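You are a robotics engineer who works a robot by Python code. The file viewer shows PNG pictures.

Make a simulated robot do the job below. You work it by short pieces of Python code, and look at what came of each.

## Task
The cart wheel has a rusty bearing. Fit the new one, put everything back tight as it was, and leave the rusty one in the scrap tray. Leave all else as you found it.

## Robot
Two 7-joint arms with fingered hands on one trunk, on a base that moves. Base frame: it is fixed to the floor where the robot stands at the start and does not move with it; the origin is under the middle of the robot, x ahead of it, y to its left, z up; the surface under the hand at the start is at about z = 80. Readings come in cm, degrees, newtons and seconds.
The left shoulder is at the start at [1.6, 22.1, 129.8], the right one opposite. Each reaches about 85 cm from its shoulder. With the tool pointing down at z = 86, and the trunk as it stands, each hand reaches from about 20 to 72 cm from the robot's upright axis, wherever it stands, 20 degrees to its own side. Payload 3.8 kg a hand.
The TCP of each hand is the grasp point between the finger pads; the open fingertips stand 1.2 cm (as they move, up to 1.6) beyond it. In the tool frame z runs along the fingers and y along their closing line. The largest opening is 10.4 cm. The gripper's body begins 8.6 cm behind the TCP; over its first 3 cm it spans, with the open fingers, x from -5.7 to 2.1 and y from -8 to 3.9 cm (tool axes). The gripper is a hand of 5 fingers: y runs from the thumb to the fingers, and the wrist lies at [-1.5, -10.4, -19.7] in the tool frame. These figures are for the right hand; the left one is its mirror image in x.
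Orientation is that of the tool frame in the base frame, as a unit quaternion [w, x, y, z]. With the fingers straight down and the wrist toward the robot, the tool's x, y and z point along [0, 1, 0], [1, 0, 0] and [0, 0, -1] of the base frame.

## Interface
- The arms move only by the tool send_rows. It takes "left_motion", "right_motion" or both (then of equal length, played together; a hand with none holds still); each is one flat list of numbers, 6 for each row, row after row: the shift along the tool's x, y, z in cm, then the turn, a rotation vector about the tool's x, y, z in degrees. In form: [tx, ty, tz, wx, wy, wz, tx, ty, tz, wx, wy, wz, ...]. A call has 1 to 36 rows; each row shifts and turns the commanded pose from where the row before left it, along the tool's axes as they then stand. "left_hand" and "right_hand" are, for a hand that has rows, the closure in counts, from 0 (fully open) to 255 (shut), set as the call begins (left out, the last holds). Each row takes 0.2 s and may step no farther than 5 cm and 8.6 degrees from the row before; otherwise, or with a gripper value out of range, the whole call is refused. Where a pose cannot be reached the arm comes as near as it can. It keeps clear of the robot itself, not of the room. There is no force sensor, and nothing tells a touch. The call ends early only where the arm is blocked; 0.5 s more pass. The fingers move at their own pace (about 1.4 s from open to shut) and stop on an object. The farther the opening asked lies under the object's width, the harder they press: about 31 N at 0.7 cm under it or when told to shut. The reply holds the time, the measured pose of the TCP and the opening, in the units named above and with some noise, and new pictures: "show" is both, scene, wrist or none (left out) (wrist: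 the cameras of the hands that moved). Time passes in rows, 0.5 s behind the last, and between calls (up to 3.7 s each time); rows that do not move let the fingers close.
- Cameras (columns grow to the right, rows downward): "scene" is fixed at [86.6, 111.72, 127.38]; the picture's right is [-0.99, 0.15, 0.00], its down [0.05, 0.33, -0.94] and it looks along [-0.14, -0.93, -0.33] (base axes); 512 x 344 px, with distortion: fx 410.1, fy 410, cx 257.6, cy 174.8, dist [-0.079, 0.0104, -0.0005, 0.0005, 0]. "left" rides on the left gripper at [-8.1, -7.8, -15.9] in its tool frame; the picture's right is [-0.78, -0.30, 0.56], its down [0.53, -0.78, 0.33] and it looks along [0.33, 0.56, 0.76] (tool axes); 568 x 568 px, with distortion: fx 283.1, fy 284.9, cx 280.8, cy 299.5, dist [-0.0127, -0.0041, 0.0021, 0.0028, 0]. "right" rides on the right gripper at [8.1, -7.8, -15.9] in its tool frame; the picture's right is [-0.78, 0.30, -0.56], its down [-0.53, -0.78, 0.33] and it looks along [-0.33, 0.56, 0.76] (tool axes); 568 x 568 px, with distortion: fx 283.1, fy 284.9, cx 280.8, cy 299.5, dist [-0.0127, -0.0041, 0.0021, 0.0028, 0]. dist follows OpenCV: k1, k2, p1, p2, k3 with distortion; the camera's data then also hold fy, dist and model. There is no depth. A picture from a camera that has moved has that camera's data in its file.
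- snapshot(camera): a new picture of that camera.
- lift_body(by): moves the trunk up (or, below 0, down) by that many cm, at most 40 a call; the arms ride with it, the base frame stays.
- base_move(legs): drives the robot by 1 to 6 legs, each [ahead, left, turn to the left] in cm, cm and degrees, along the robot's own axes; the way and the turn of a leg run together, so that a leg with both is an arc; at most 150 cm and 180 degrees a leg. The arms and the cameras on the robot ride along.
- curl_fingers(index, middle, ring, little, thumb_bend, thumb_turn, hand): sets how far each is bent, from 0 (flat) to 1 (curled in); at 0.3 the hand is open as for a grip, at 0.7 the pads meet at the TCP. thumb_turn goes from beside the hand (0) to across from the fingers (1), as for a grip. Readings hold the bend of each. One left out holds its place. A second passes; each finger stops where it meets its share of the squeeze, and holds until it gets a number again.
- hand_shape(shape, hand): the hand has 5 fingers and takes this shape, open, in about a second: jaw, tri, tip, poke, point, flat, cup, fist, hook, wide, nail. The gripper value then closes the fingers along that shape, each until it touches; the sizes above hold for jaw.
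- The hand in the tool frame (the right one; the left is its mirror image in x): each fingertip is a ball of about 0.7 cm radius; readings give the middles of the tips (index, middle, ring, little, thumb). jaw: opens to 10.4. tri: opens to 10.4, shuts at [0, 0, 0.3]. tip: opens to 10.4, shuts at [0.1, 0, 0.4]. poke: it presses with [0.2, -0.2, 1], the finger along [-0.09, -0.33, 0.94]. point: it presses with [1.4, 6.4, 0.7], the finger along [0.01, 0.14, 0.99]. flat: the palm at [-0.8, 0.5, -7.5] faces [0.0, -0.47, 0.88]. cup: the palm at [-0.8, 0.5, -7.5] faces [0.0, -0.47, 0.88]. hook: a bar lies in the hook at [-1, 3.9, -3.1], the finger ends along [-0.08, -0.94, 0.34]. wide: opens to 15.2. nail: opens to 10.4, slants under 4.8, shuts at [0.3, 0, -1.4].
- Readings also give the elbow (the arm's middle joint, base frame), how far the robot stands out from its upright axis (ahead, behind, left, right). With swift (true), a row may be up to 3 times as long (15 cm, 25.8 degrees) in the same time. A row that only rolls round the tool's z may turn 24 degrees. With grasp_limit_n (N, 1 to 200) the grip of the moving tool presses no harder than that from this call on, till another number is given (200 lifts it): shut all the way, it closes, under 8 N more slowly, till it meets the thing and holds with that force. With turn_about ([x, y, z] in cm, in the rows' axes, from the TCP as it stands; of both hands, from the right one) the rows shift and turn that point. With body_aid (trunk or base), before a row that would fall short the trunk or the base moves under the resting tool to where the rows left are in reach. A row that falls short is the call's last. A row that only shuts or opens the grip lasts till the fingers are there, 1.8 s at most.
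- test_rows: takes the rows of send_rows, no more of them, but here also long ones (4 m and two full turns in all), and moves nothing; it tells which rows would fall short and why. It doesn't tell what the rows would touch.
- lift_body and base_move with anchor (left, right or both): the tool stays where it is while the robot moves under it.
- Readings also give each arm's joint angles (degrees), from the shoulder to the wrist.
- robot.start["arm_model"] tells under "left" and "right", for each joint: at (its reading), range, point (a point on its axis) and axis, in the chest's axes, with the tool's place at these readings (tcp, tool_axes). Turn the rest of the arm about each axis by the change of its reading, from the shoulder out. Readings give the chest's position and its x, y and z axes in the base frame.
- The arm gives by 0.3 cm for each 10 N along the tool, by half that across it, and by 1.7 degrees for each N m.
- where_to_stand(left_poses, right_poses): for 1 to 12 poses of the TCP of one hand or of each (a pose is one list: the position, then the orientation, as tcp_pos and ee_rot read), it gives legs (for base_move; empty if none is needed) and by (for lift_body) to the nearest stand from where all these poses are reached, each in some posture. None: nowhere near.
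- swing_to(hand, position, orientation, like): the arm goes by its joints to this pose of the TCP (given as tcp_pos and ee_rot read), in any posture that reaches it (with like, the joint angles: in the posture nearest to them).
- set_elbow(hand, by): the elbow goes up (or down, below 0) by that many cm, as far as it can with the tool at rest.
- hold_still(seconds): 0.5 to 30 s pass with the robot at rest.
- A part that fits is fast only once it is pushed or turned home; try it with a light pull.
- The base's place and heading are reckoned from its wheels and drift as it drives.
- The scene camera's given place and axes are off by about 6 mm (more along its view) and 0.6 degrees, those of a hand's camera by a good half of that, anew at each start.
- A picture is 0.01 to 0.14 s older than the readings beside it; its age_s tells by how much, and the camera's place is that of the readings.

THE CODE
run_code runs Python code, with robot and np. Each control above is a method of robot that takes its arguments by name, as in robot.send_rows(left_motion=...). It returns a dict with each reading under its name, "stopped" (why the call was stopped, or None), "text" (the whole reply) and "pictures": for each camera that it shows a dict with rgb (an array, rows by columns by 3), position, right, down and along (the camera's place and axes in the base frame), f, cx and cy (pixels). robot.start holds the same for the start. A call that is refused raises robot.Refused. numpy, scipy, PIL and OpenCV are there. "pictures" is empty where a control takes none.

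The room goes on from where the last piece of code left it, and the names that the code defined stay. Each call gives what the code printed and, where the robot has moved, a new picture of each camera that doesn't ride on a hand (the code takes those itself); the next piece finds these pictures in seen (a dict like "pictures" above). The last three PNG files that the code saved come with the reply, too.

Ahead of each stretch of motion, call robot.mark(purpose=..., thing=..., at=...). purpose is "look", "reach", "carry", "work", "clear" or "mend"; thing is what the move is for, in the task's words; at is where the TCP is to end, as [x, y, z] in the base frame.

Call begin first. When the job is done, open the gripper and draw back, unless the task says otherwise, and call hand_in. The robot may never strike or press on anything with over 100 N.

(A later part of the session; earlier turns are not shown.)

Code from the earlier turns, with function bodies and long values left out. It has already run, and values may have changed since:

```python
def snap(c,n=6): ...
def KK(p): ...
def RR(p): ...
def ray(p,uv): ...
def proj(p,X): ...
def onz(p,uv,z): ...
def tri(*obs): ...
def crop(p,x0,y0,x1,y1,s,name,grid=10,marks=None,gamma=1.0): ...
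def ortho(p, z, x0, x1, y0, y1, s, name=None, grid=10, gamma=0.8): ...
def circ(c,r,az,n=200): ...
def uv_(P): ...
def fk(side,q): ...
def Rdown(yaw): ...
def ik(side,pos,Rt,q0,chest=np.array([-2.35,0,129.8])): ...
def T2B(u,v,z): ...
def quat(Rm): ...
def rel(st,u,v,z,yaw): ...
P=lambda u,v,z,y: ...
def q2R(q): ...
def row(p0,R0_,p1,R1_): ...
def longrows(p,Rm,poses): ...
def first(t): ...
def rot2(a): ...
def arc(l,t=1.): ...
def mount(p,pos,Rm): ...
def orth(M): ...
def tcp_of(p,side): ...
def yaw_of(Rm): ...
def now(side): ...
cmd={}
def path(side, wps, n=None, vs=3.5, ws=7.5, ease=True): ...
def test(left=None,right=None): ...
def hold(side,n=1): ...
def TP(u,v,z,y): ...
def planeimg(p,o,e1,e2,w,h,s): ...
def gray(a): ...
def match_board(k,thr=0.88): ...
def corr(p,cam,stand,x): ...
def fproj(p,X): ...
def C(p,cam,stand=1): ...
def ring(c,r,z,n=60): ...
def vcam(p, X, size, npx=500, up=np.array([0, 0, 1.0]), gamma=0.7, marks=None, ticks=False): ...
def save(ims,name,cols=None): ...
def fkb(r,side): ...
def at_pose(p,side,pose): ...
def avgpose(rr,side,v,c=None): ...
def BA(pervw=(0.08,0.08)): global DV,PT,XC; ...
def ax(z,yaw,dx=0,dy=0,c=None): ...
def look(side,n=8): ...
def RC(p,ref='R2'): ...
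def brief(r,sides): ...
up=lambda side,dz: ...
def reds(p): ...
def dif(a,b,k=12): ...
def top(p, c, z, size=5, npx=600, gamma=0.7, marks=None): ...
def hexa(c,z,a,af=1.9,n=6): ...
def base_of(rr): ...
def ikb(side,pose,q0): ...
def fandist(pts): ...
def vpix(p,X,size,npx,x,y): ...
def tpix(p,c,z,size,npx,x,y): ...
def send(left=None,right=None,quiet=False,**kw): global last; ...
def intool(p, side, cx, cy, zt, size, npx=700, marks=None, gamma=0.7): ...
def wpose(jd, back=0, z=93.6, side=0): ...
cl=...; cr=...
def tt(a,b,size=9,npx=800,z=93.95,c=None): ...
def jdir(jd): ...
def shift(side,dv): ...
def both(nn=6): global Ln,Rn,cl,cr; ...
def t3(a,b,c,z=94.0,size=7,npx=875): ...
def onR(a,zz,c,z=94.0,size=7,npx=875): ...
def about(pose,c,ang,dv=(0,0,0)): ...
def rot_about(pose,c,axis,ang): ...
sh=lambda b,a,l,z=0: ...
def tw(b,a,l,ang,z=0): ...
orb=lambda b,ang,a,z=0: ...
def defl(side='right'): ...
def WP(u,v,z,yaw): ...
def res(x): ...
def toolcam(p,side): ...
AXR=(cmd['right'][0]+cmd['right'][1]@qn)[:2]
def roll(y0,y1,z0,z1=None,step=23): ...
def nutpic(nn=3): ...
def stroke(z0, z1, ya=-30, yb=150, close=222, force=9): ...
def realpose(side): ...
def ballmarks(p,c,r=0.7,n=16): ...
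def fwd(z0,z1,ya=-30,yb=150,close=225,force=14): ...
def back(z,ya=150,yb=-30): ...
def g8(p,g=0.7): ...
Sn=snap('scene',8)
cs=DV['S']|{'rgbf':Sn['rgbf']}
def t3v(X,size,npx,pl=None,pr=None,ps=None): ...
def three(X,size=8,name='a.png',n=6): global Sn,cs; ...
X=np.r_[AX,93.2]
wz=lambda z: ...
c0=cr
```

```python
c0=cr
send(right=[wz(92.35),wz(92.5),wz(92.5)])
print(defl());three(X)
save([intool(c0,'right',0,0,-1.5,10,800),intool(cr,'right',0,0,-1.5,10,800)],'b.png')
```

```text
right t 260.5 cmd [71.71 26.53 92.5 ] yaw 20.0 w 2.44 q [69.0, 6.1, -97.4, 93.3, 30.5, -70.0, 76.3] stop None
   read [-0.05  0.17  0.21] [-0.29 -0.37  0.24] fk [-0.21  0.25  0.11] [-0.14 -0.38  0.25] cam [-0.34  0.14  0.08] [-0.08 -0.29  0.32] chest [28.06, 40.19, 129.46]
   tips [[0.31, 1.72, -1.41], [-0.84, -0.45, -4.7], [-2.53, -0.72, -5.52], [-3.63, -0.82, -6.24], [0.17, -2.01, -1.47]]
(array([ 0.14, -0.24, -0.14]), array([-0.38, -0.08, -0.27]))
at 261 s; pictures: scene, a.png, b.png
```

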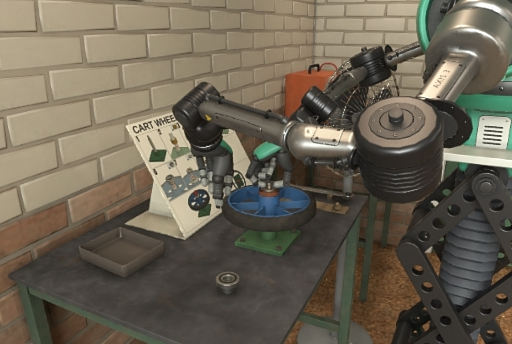

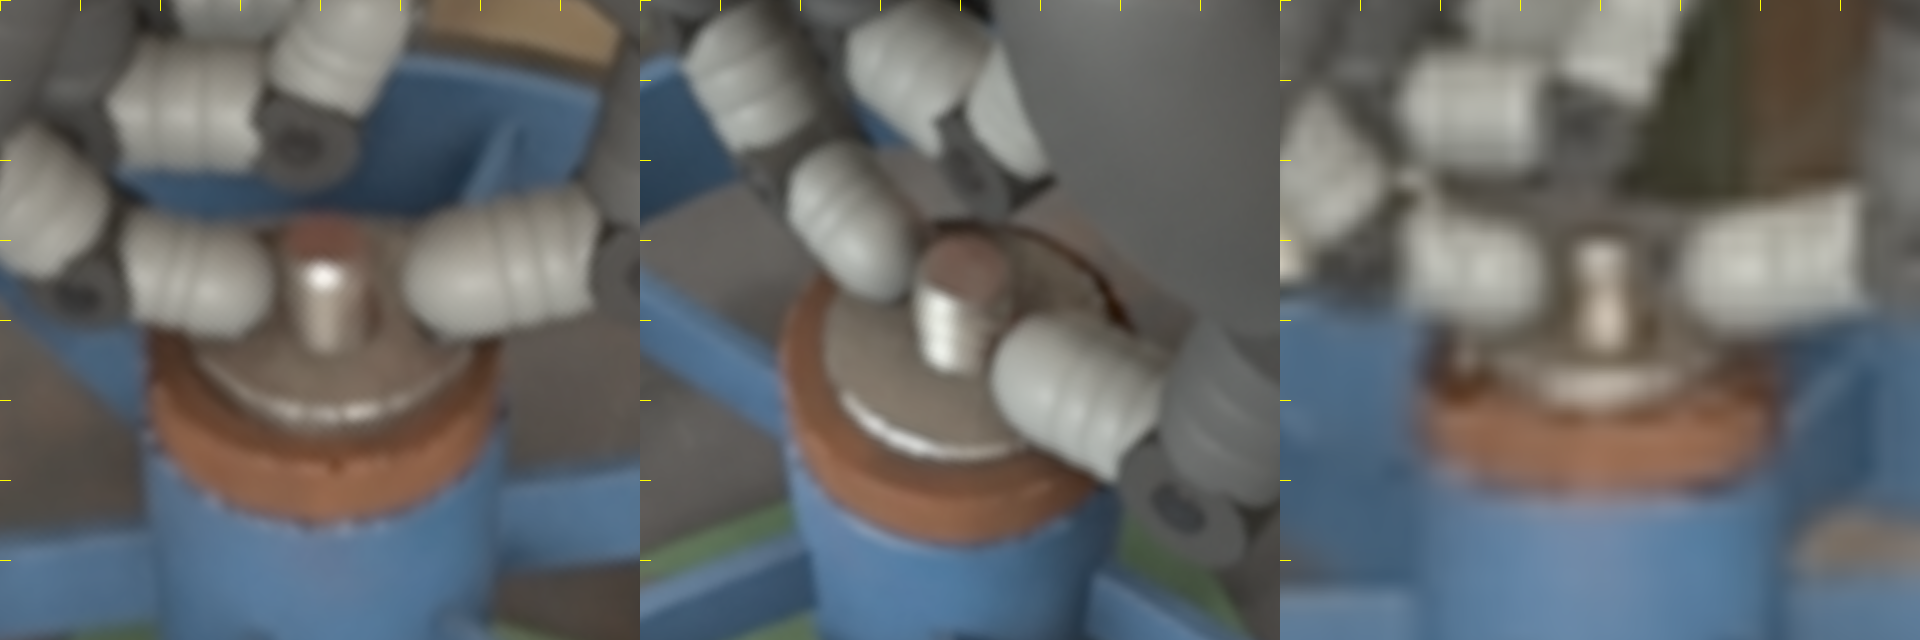

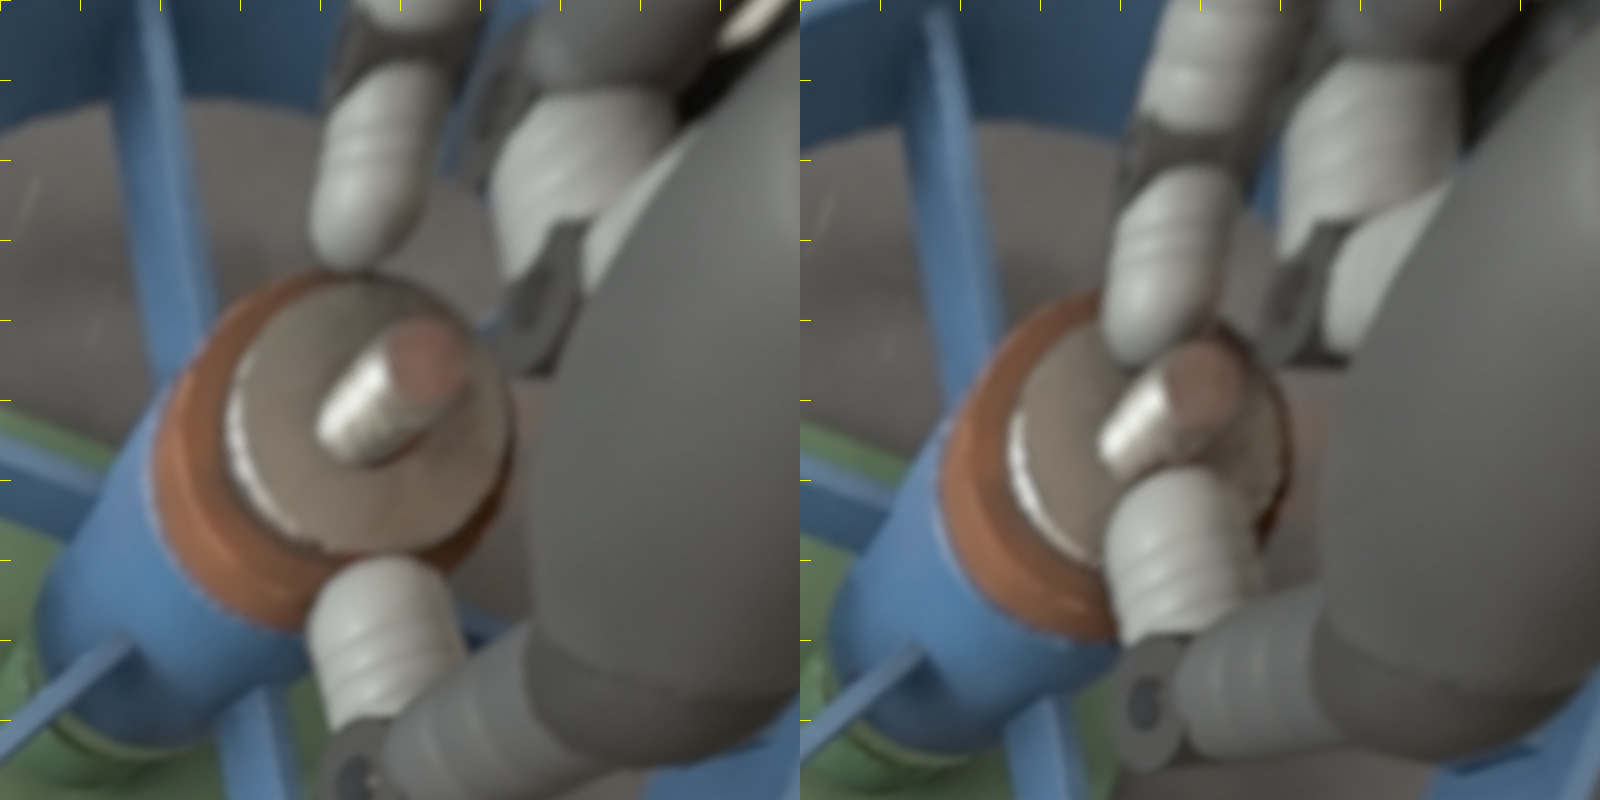

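```python
robot.mark(purpose='mend',thing='washer',at=wz(92.1)[0].tolist())
c0=cr
send(right=[wz(92.6),wz(92.6),wz(92.6),wz(92.4),wz(92.2),wz(92.1)],right_hand=167,grasp_limit_n=20)
print(defl());three(X,7)
save([intool(c0,'right',0,0,-1.0,8,800),intool(cr,'right',0,0,-1.0,8,800)],'b.png')
```

```text
right t 263.3 cmd [71.71 26.53 92.1 ] yaw 20.0 w 3.67 q [68.6, 6.0, -97.6, 92.7, 30.2, -69.5, 76.1] stop None
   read [-0.09  0.05  0.13] [-0.29 -0.37  0.24] fk [-0.16  0.19  0.07] [-0.18 -0.29  0.37] cam [-0.14 -0.    0.13] [-0.11 -0.13  0.28] chest [28.06, 40.18, 129.46]
   tips [[0.22, 2.43, -1.37], [-0.84, -0.45, -4.7], [-2.53, -0.72, -5.52], [-3.63, -0.82, -6.24], [0.13, -2.61, -1.43]]
(array([ 0.04, -0.15, -0.11]), array([-0.3 , -0.12, -0.3 ]))
at 263 s; pictures: scene, a.png, b.png
```

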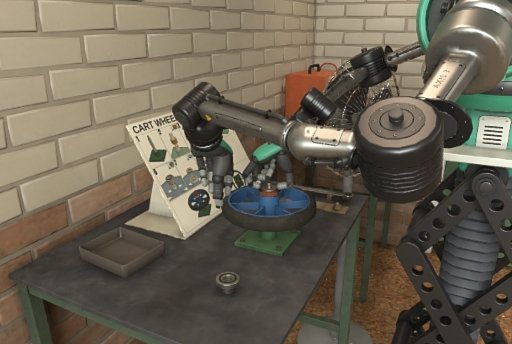

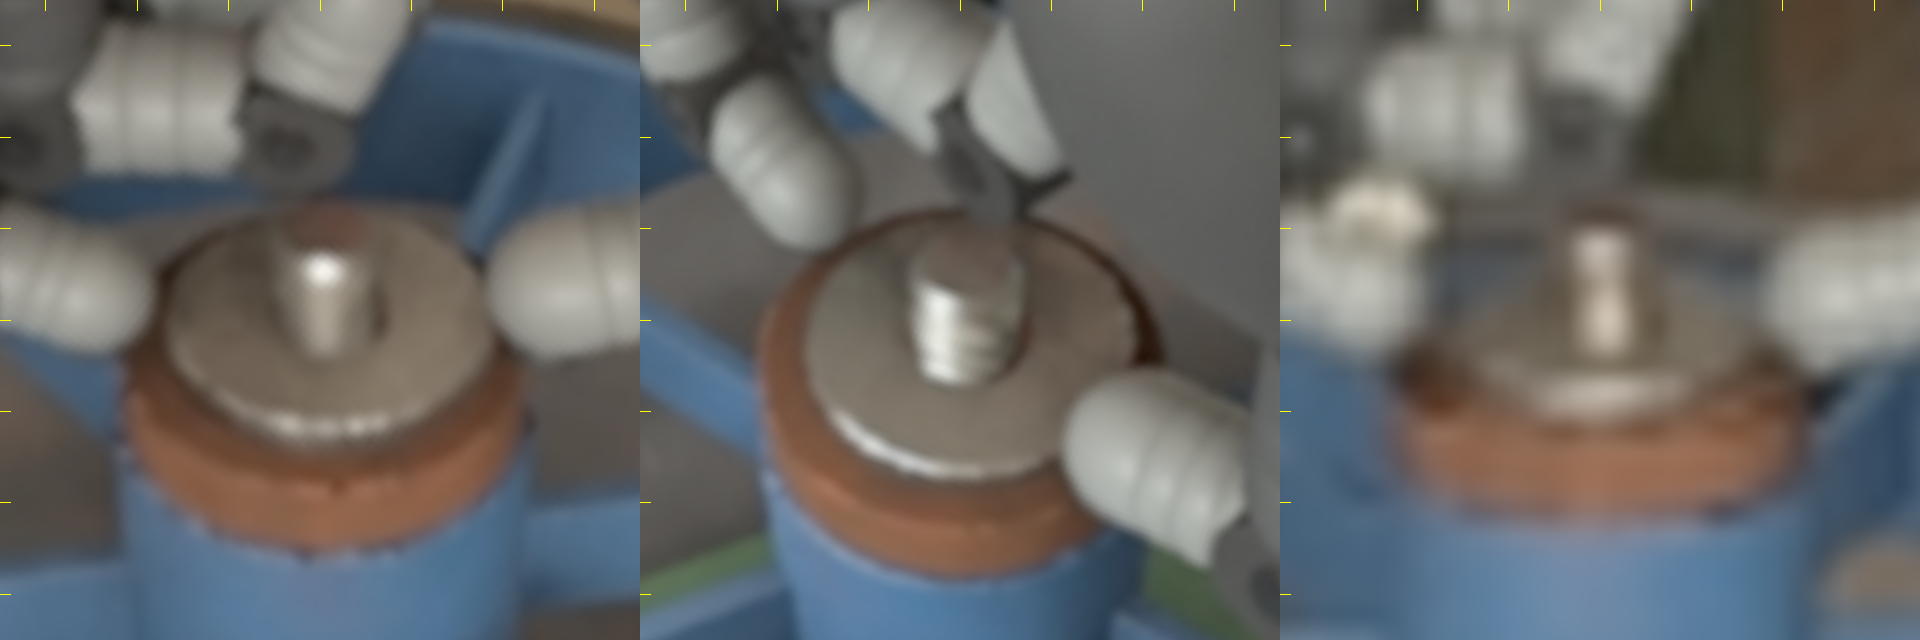

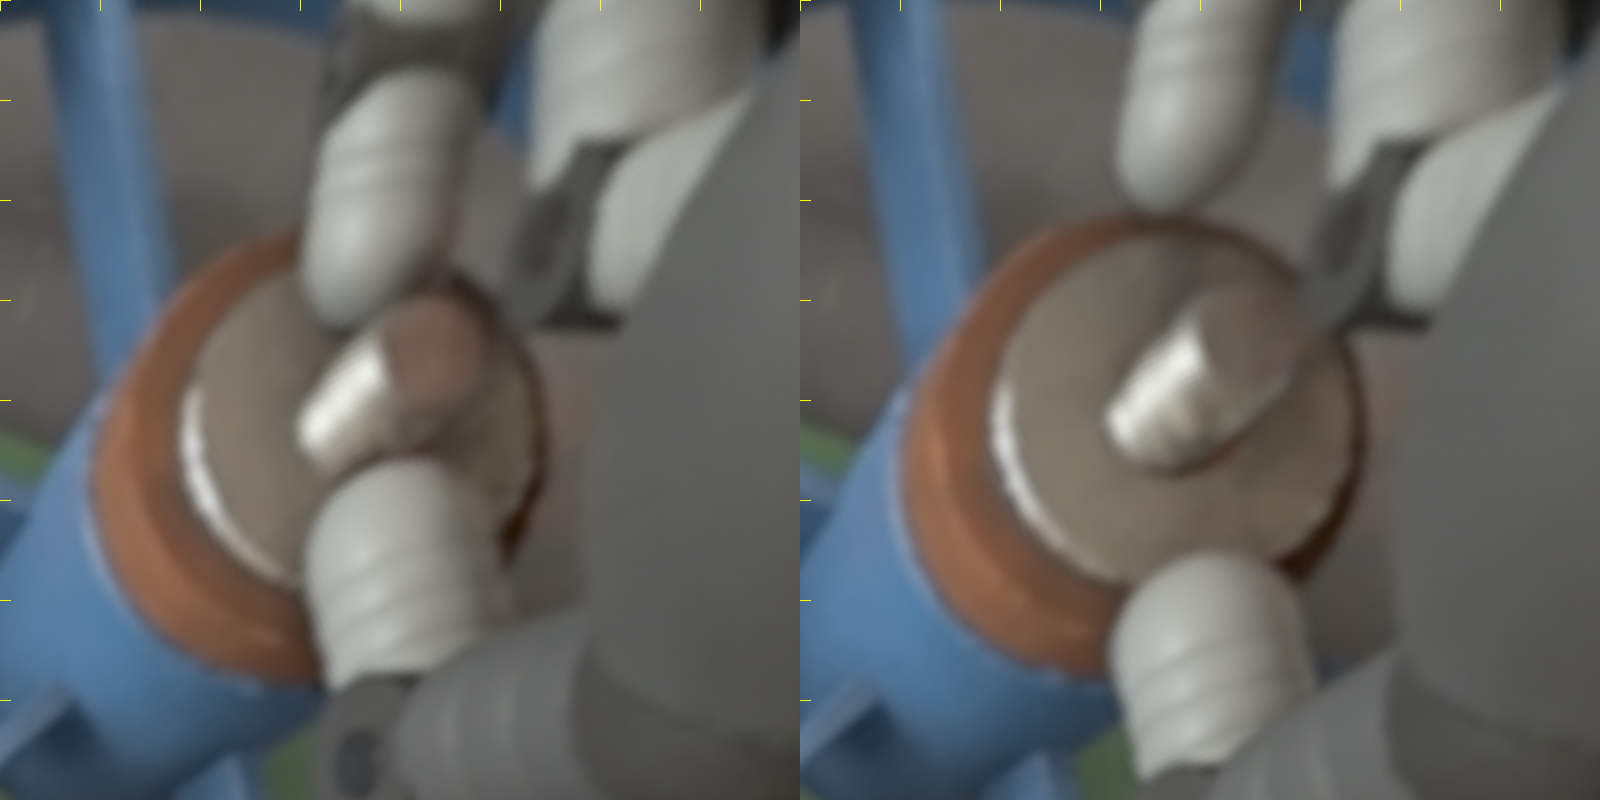

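```python
robot.mark(purpose='reach',thing='washer',at=wz(92.1)[0].tolist())
c0=cr
send(right=[wz(92.05)],right_hand=255,grasp_limit_n=5)
print(defl());three(X,7)
save([intool(c0,'right',0,0,-1.0,8,800),intool(cr,'right',0,0,-1.0,8,800)],'b.png')
```

```text
right t 264.7 cmd [71.71 26.53 92.05] yaw 20.0 w 3.21 q [68.6, 6.0, -97.6, 92.8, 30.2, -69.6, 76.2] stop None
   read [-0.13  0.1   0.19] [-0.29 -0.37  0.24] fk [-0.22  0.24  0.14] [-0.15 -0.28  0.32] cam [-0.18  0.04  0.19] [-0.11 -0.11  0.29] chest [28.05, 40.19, 129.46]
   tips [[0.19, 2.32, -1.43], [-0.96, -0.28, -5.38], [-2.5, -0.74, -6.02], [-3.61, -0.66, -6.67], [0.17, -2.24, -1.61]]
(array([ 0.08, -0.2 , -0.17]), array([-0.29, -0.12, -0.28]))
at 265 s; pictures: scene, a.png, b.png
```

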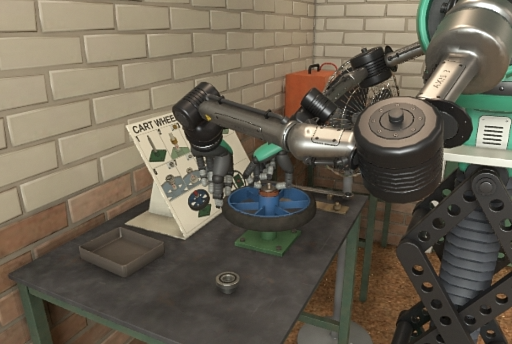

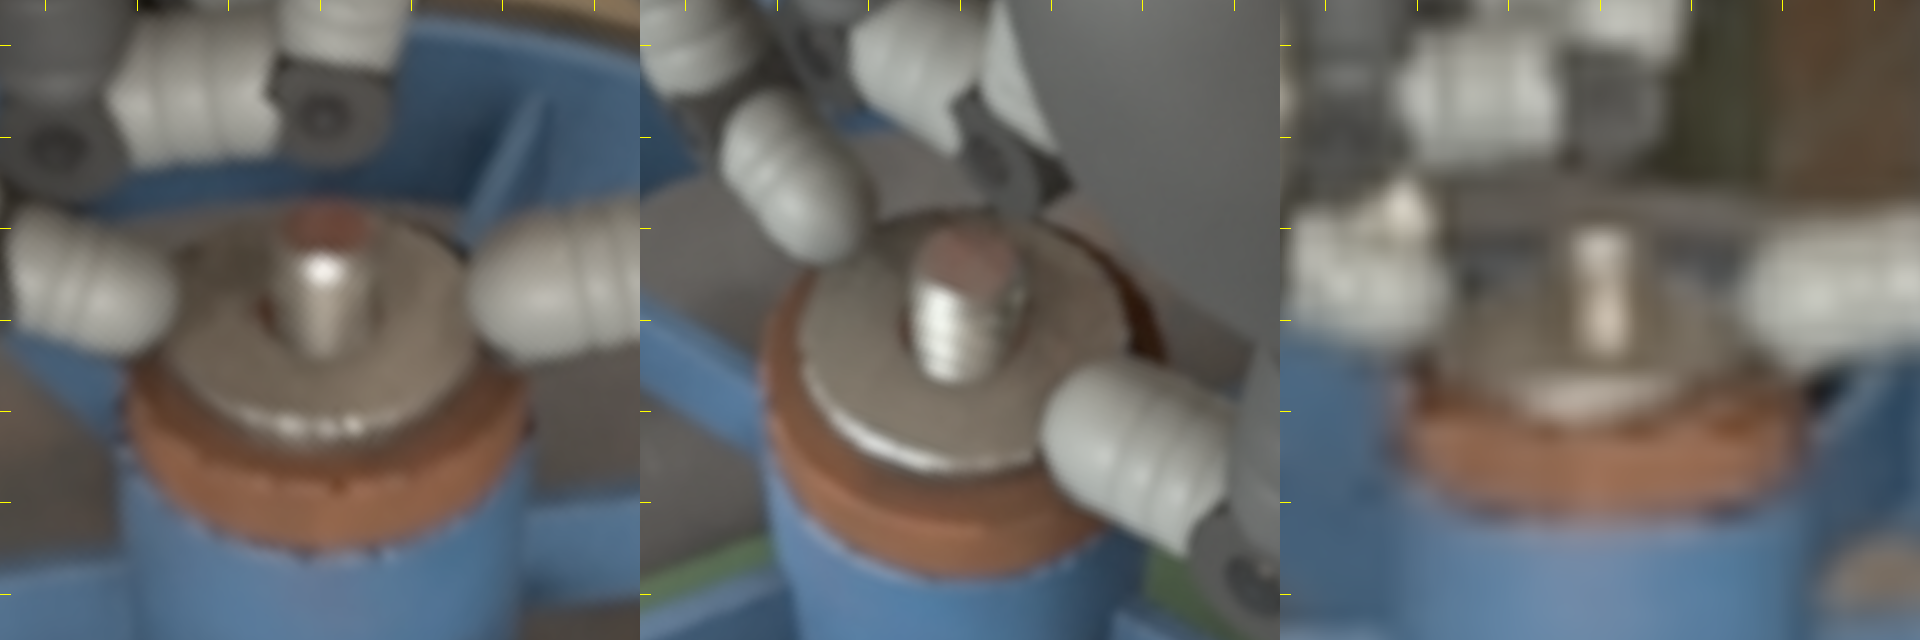

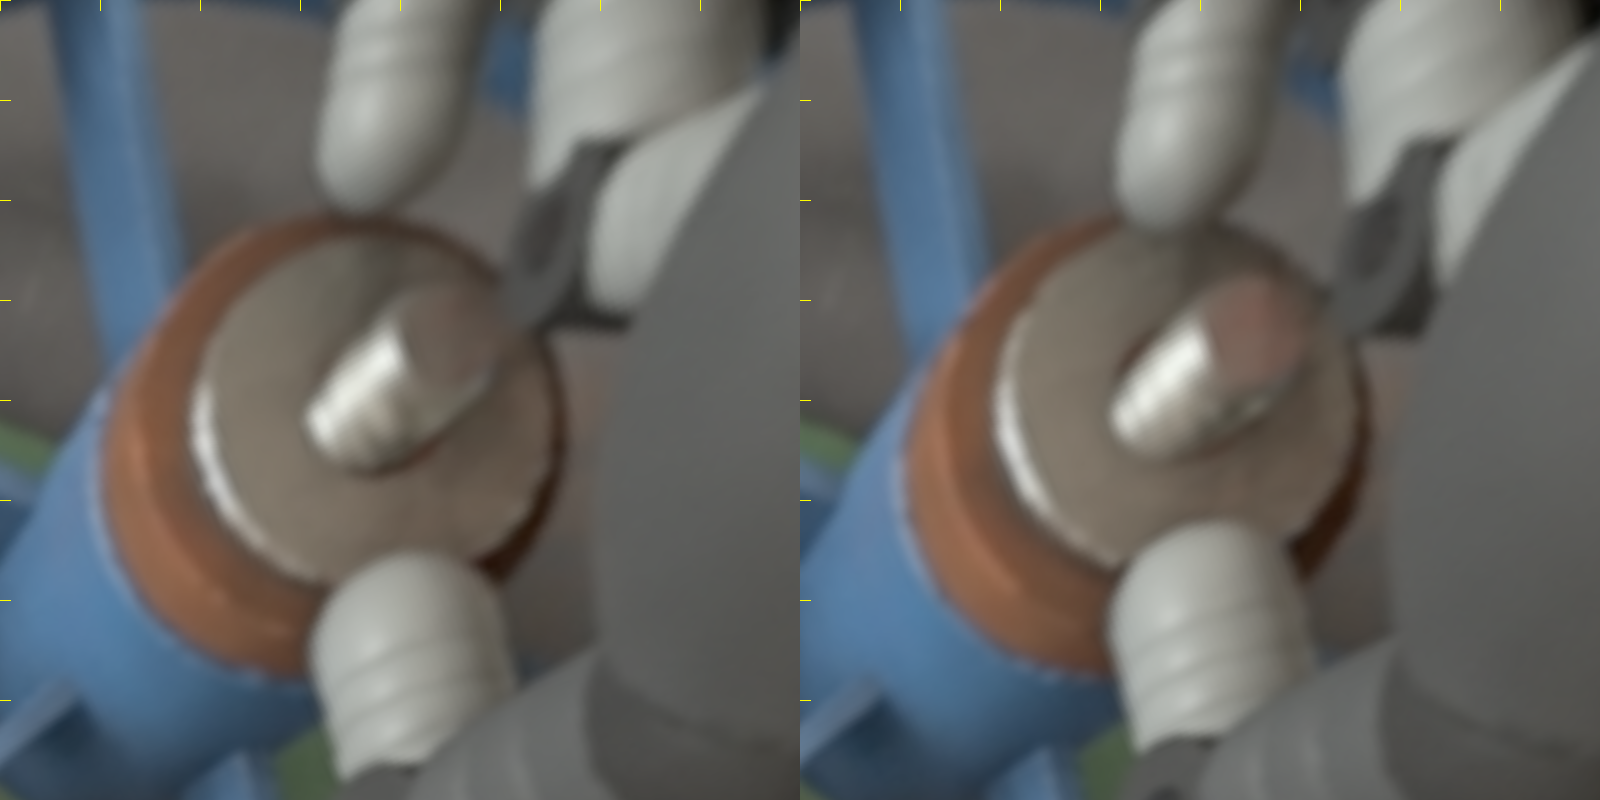

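```python
robot.mark(purpose='carry',thing='washer',at=wz(92.8)[0].tolist())
c0=cr;wgrip=cmd['right'];Rw0=cr
send(right=[wz(92.3),wz(92.6),wz(92.8)])
print(defl());three(X,7)
save([intool(c0,'right',0,0,-1.0,8,800),intool(cr,'right',0,0,-1.0,8,800)],'b.png')
```

```text
right t 265.6 cmd [71.71 26.53 92.8 ] yaw 20.0 w 3.14 q [69.0, 6.3, -97.0, 93.7, 30.7, -70.5, 76.0] stop None
   read [-0.37  0.08  0.12] [-0.29 -0.37  0.24] fk [-0.31  0.18  0.06] [-0.18 -0.23  0.2 ] cam [-0.26  0.16  0.03] [-0.19 -0.26  0.3 ] chest [28.05, 40.18, 129.46]
   tips [[0.19, 2.32, -1.43], [-0.86, -0.17, -5.65], [-2.47, -0.54, -6.37], [-3.67, -0.62, -6.91], [0.2, -2.28, -1.49]]
(array([ 0.06, -0.34, -0.07]), array([-0.33, -0.14, -0.25]))
at 266 s; pictures: scene, a.png, b.png
```

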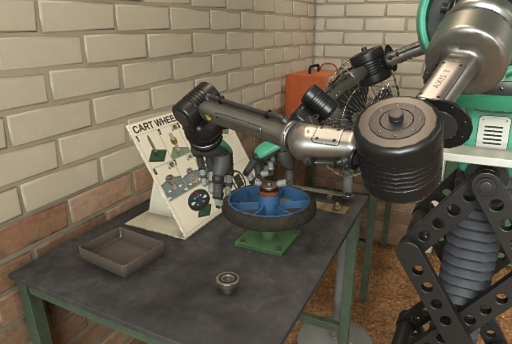

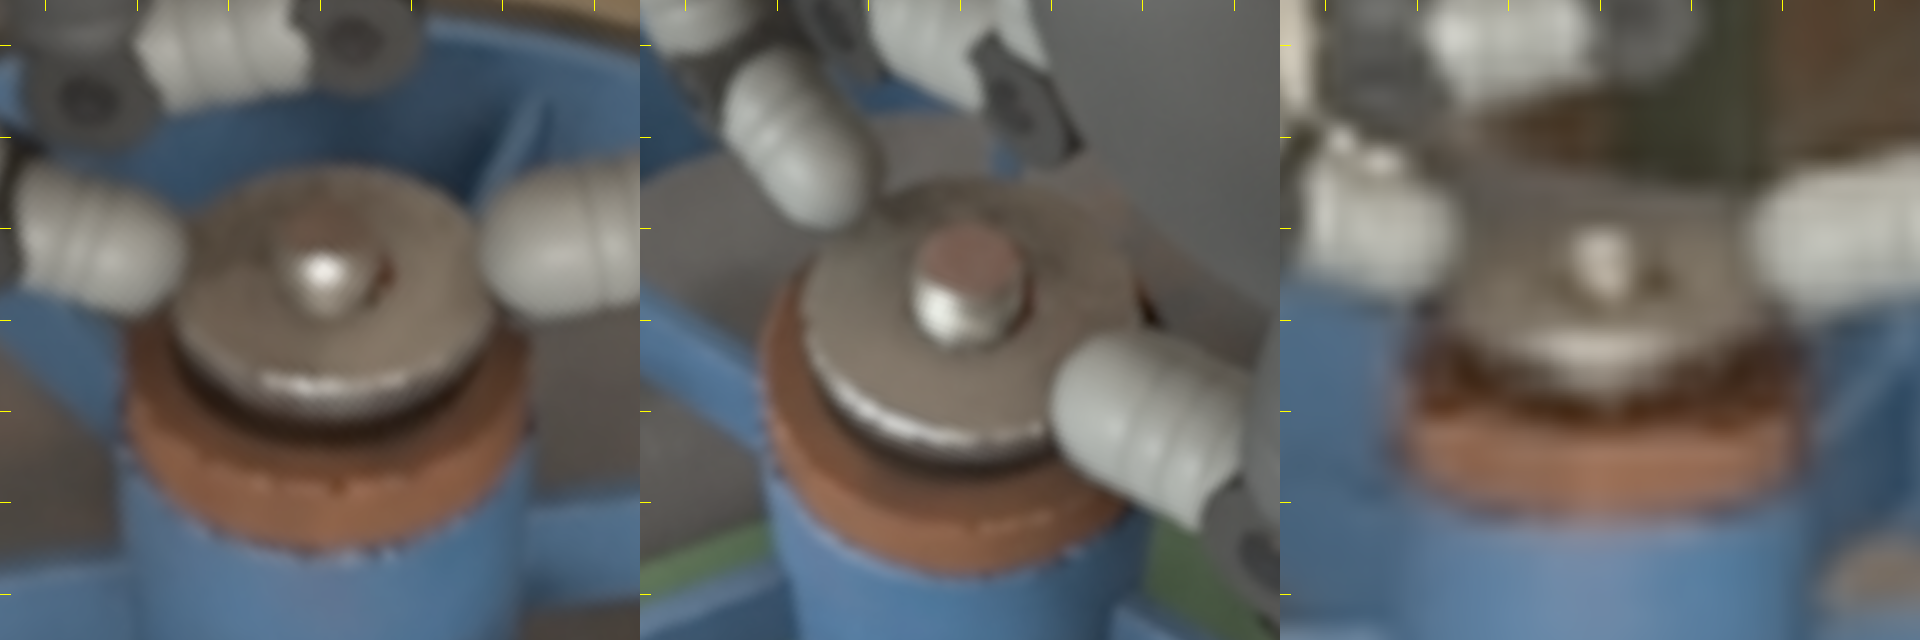

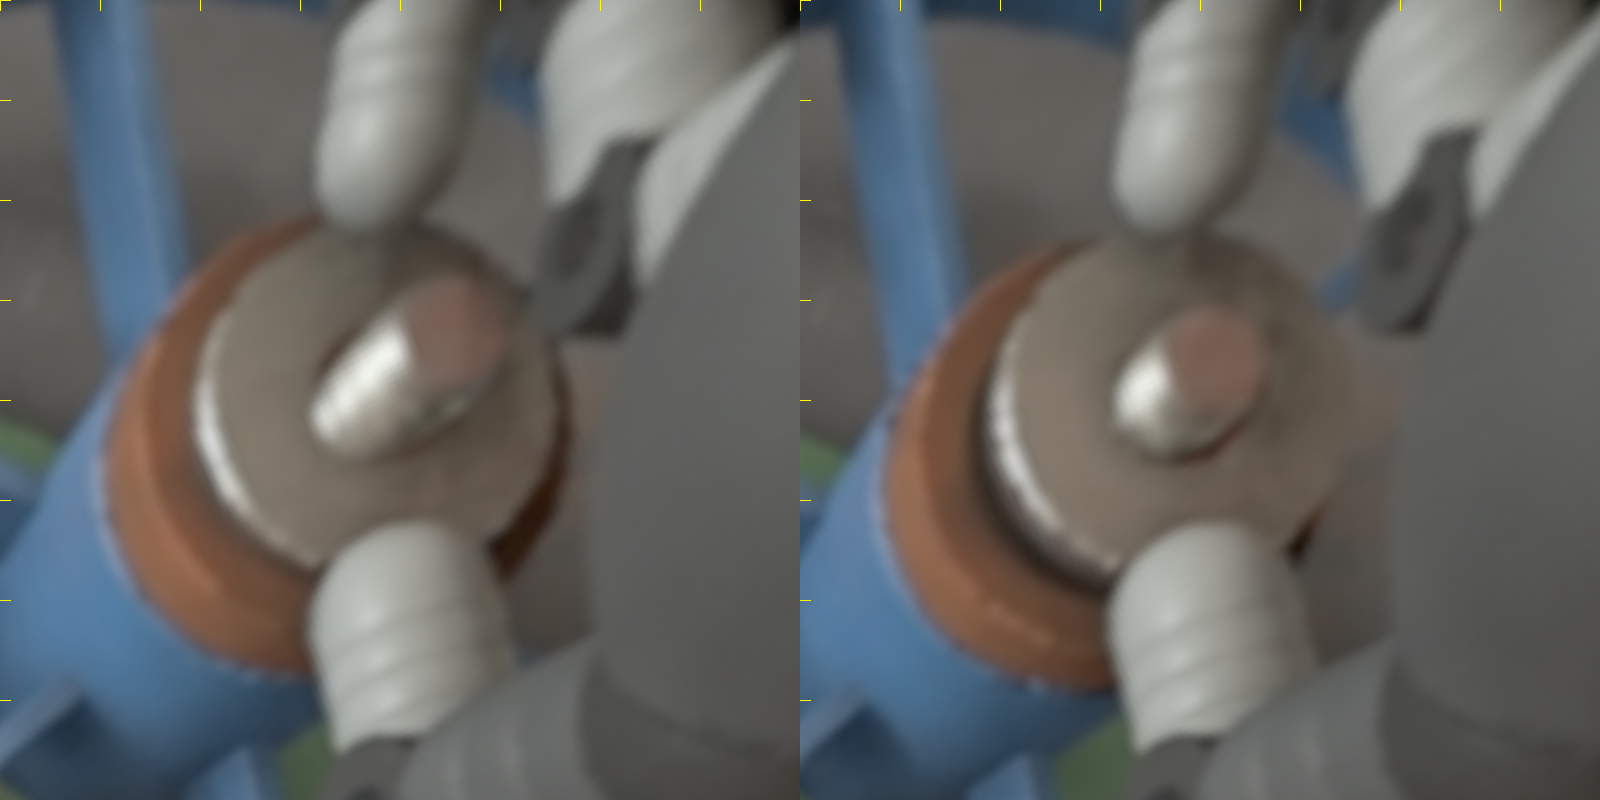

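```python
Rw1=cr;Lw1=cl
robot.mark(purpose='carry',thing='washer',at=T2B(19.5,14,82).tolist())
p=[wz(93.5),wz(94.3),wz(95.0)]
sv=cmd['right'];cmd['right']=p[-1];p+=path('right',[TP(15.6,33,95.8,20),TP(16.5,22,93.5,20),TP(19,15,87,20),TP(19.5,14,82,20)],vs=3.0);cmd['right']=sv
print(len(p),test(right=p))
send(right=p)
three(X,8)
save([intool(Rw1,'right',0,0,-1.0,8,800),intool(cr,'right',0,0,-1.0,8,800)],'b.png')
```

```text
15 every row is in reach
right t 269.1 cmd [61.7   5.18 82.  ] yaw 20.0 w 3.13 q [61.6, 40.0, -101.1, 97.6, 23.5, -42.7, 66.3] stop None
   read [-0.25 -0.12 -0.01] [0.02 0.16 0.33] fk [-0.21  0.17 -0.09] [-0.06  0.14  0.41] cam [-0.1  -0.09 -0.08] [-0.08  0.11  0.36] chest [28.06, 40.18, 129.48]
   tips [[0.19, 2.32, -1.43], [-0.86, -0.17, -5.65], [-2.47, -0.54, -6.37], [-3.67, -0.62, -6.91], [0.2, -2.28, -1.49]]
at 269 s; pictures: scene, a.png, b.png
```

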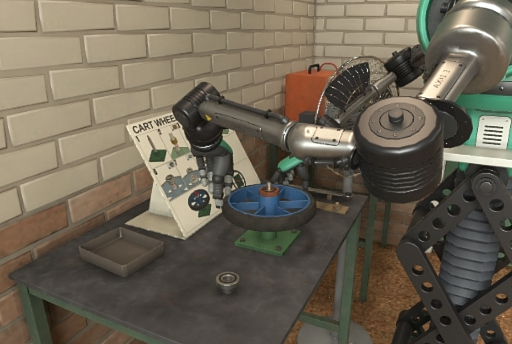

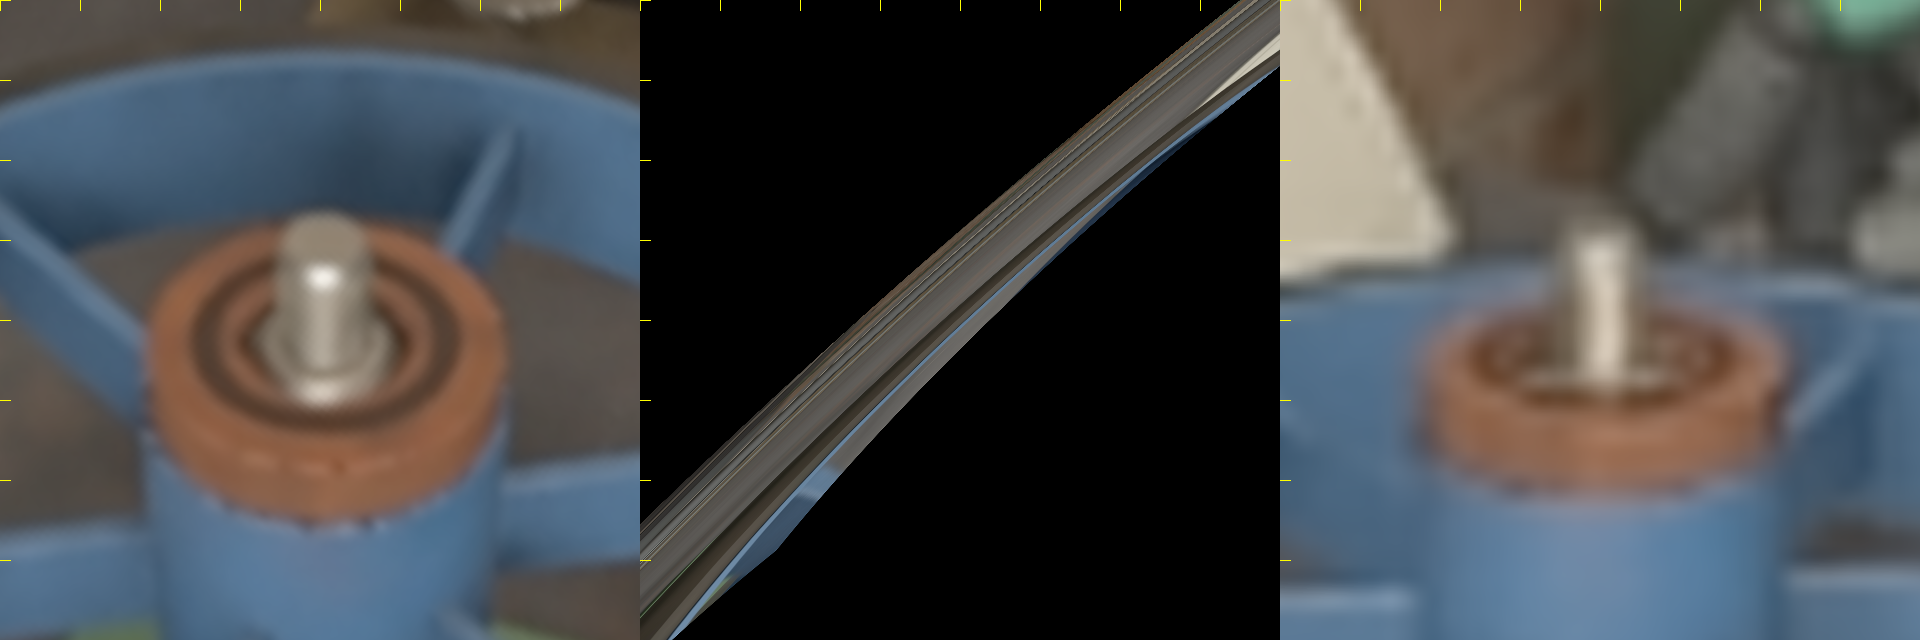

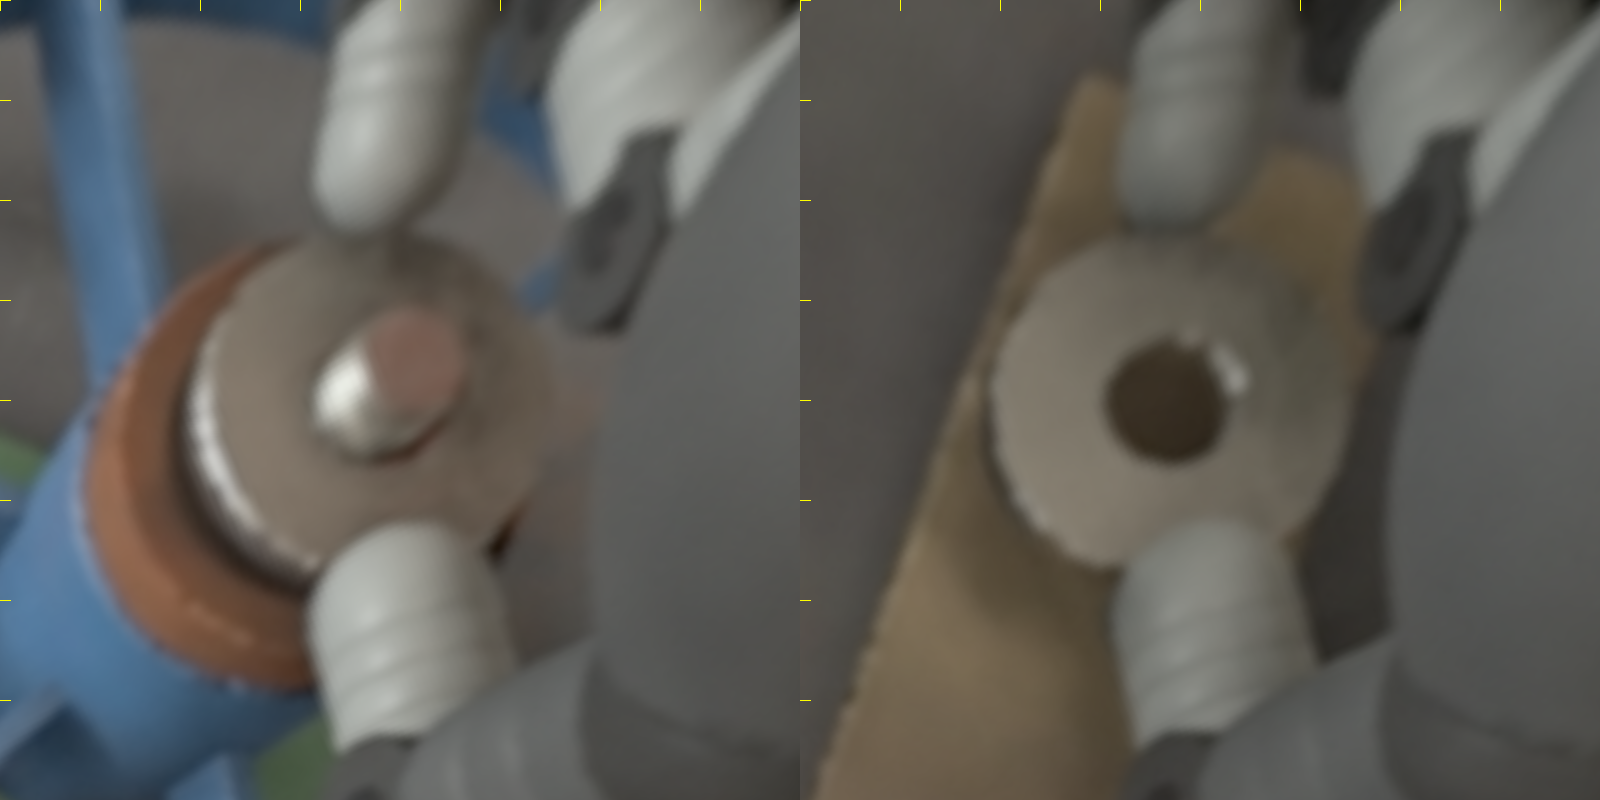

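```python
Sref_rusty=cs;Lref_rusty=cl;Rw2=cr
for y in(20,0,-20,-45):
    p=path('left',[TP(17,44,98,(y-70)/2),ax(97,y),ax(92.8,y),ax(99,y),TP(26,50,98,y),TP(40,58.3,90,max(y,10)),TP(40,58.3,83,max(y,10)),TP(38,58.3,88,max(y,10)),TP(14.6,58.8,88,y),TP(14.6,58.8,82,y),TP(14.6,58.8,97,y),ax(97,y)],n=36,ease=False)
    print(y,test(left=p))
save([top(cl,T2B(30,55,0),80,50,900)],'a.png')
```

```text
20 every row is in reach
0 every row is in reach
-20 every row is in reach
-45 every row is in reach
at 269 s; pictures: scene, a.png
```

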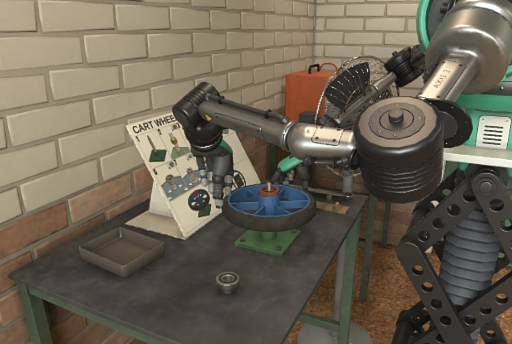

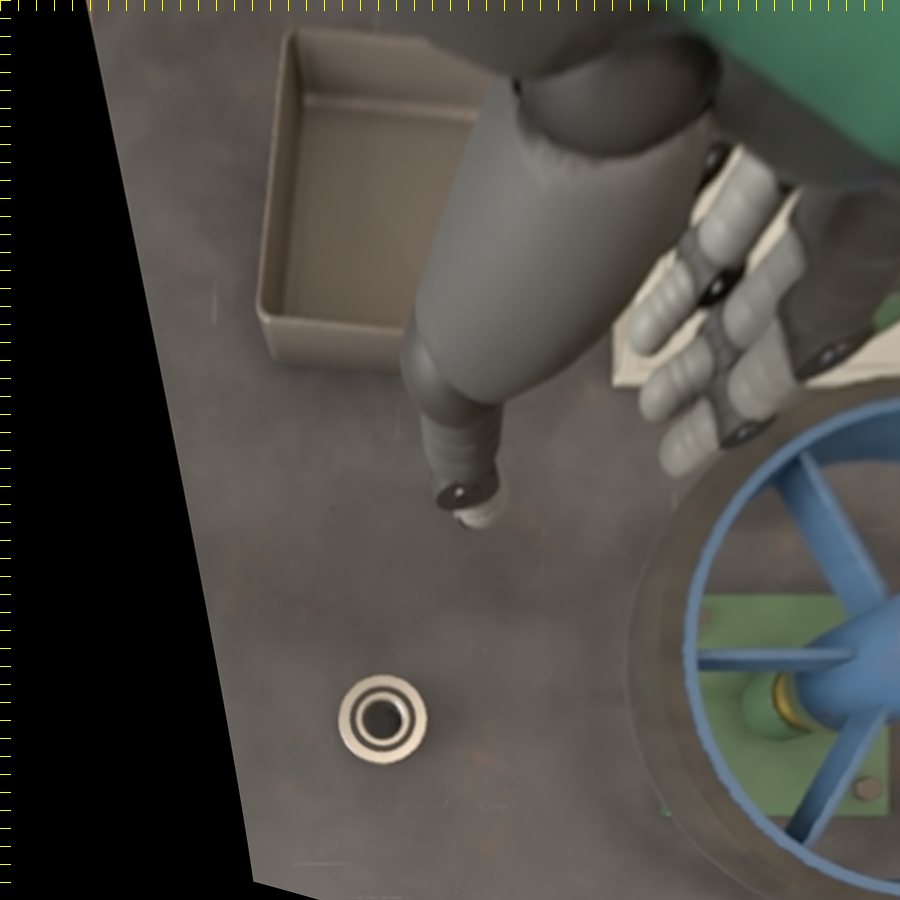

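```python
YL=10
AXL=np.array([71.74,26.63])
lz=lambda z,dx=0,dy=0:ax(z,YL,dx=dx,dy=dy,c=AXL)
robot.mark(purpose='reach',thing='rusty bearing',at=lz(94)[0].tolist())
r=robot.hand_shape(shape='tri',hand='left');last=r
p=path('left',[TP(17,44,97.5,-30),lz(96.8),lz(94.2)],vs=3.5,ws=8)
print(len(p),test(left=p))
send(left=p,left_hand=105,grasp_limit_n=25)
def two(X,size=8,name='a.png',n=6,zt=0):
    global Sn,cs,cl,Ln
    Ln=look('left',n);cl=C(Ln,'left');Sn=snap('scene',8);cs=DV['S']|{'rgbf':Sn['rgbf']}
    save([vcam(cl,X,size,640,ticks=True),intool(cl,'left',0,0,zt,size,640),vcam(cs,X,size,640,ticks=True)],name)
two(X,10,zt=1.2)
```

```text
13 every row is in reach
left t 273.9 cmd [71.74 26.63 94.2 ] yaw 10.0 w 6.1 q [8.6, 33.2, -32.5, 127.1, 3.0, -90.1, 54.4] stop None
   read [-0.32 -0.12  0.12] [-0.06  0.1  -0.04] fk [-0.33  0.04 -0.01] [-0.12  0.25 -0.07] cam [-0.5  -0.26  0.09] [-0.09  0.24 -0.12] chest [28.04, 40.17, 129.48]
   tips [[-0.82, 3.79, 0.39], [0.96, 3.83, 0.37], [2.45, -0.72, -5.44], [3.64, -0.78, -6.2], [-0.03, -3.96, 0.22]]
at 274 s; pictures: scene, a.png
```

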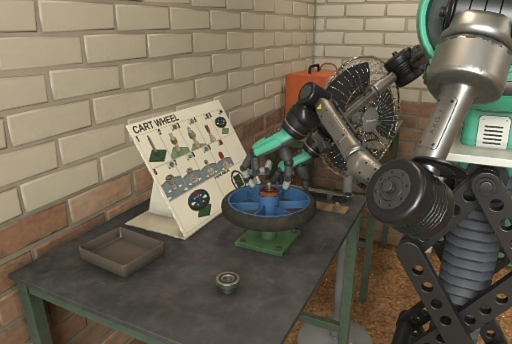

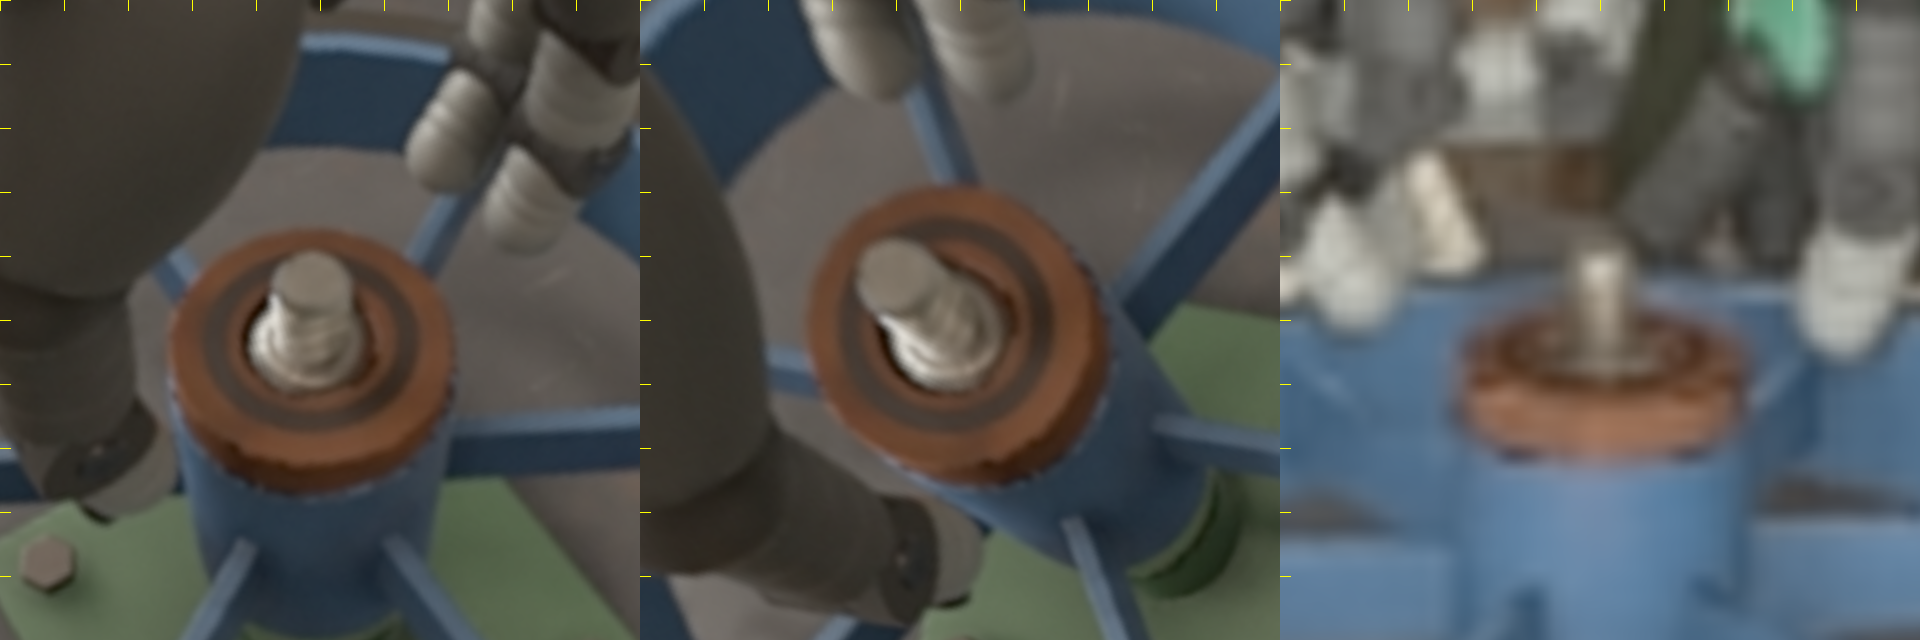

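```python
AXL=lz(0,-0.2,0)[0][:2]
robot.mark(purpose='reach',thing='rusty bearing',at=lz(92.8)[0].tolist())
send(left=[lz(93.6),lz(93.0),lz(92.75)],left_hand=120,quiet=True)
two(X,8,'b.png',zt=0)
send(left=hold('left'),left_hand=160,grasp_limit_n=25)
print(defl('left'))
two(X,8,zt=0);Lb0=cl;Sb0=cs
```

```text
left t 276.1 cmd [71.82 26.81 92.75] yaw 10.0 w 3.87 q [7.2, 33.6, -32.8, 125.7, 2.1, -87.4, 54.9] stop None
   read [-0.27 -0.12  0.19] [-0.06  0.1  -0.04] fk [-0.32  0.03 -0.02] [-0.14  0.19 -0.16] cam [-0.37 -0.16  0.09] [-0.09  0.2  -0.24] chest [28.02, 40.17, 129.48]
   tips [[-0.91, 2.61, 0.43], [0.84, 2.68, 0.32], [2.47, -0.72, -6.1], [3.57, -0.76, -6.7], [-0.03, -2.87, 0.33]]
(array([-0.21, -0.26, -0.09]), array([ 0.11, -0.15,  0.14]))
at 276 s; pictures: scene, b.png, a.png
```

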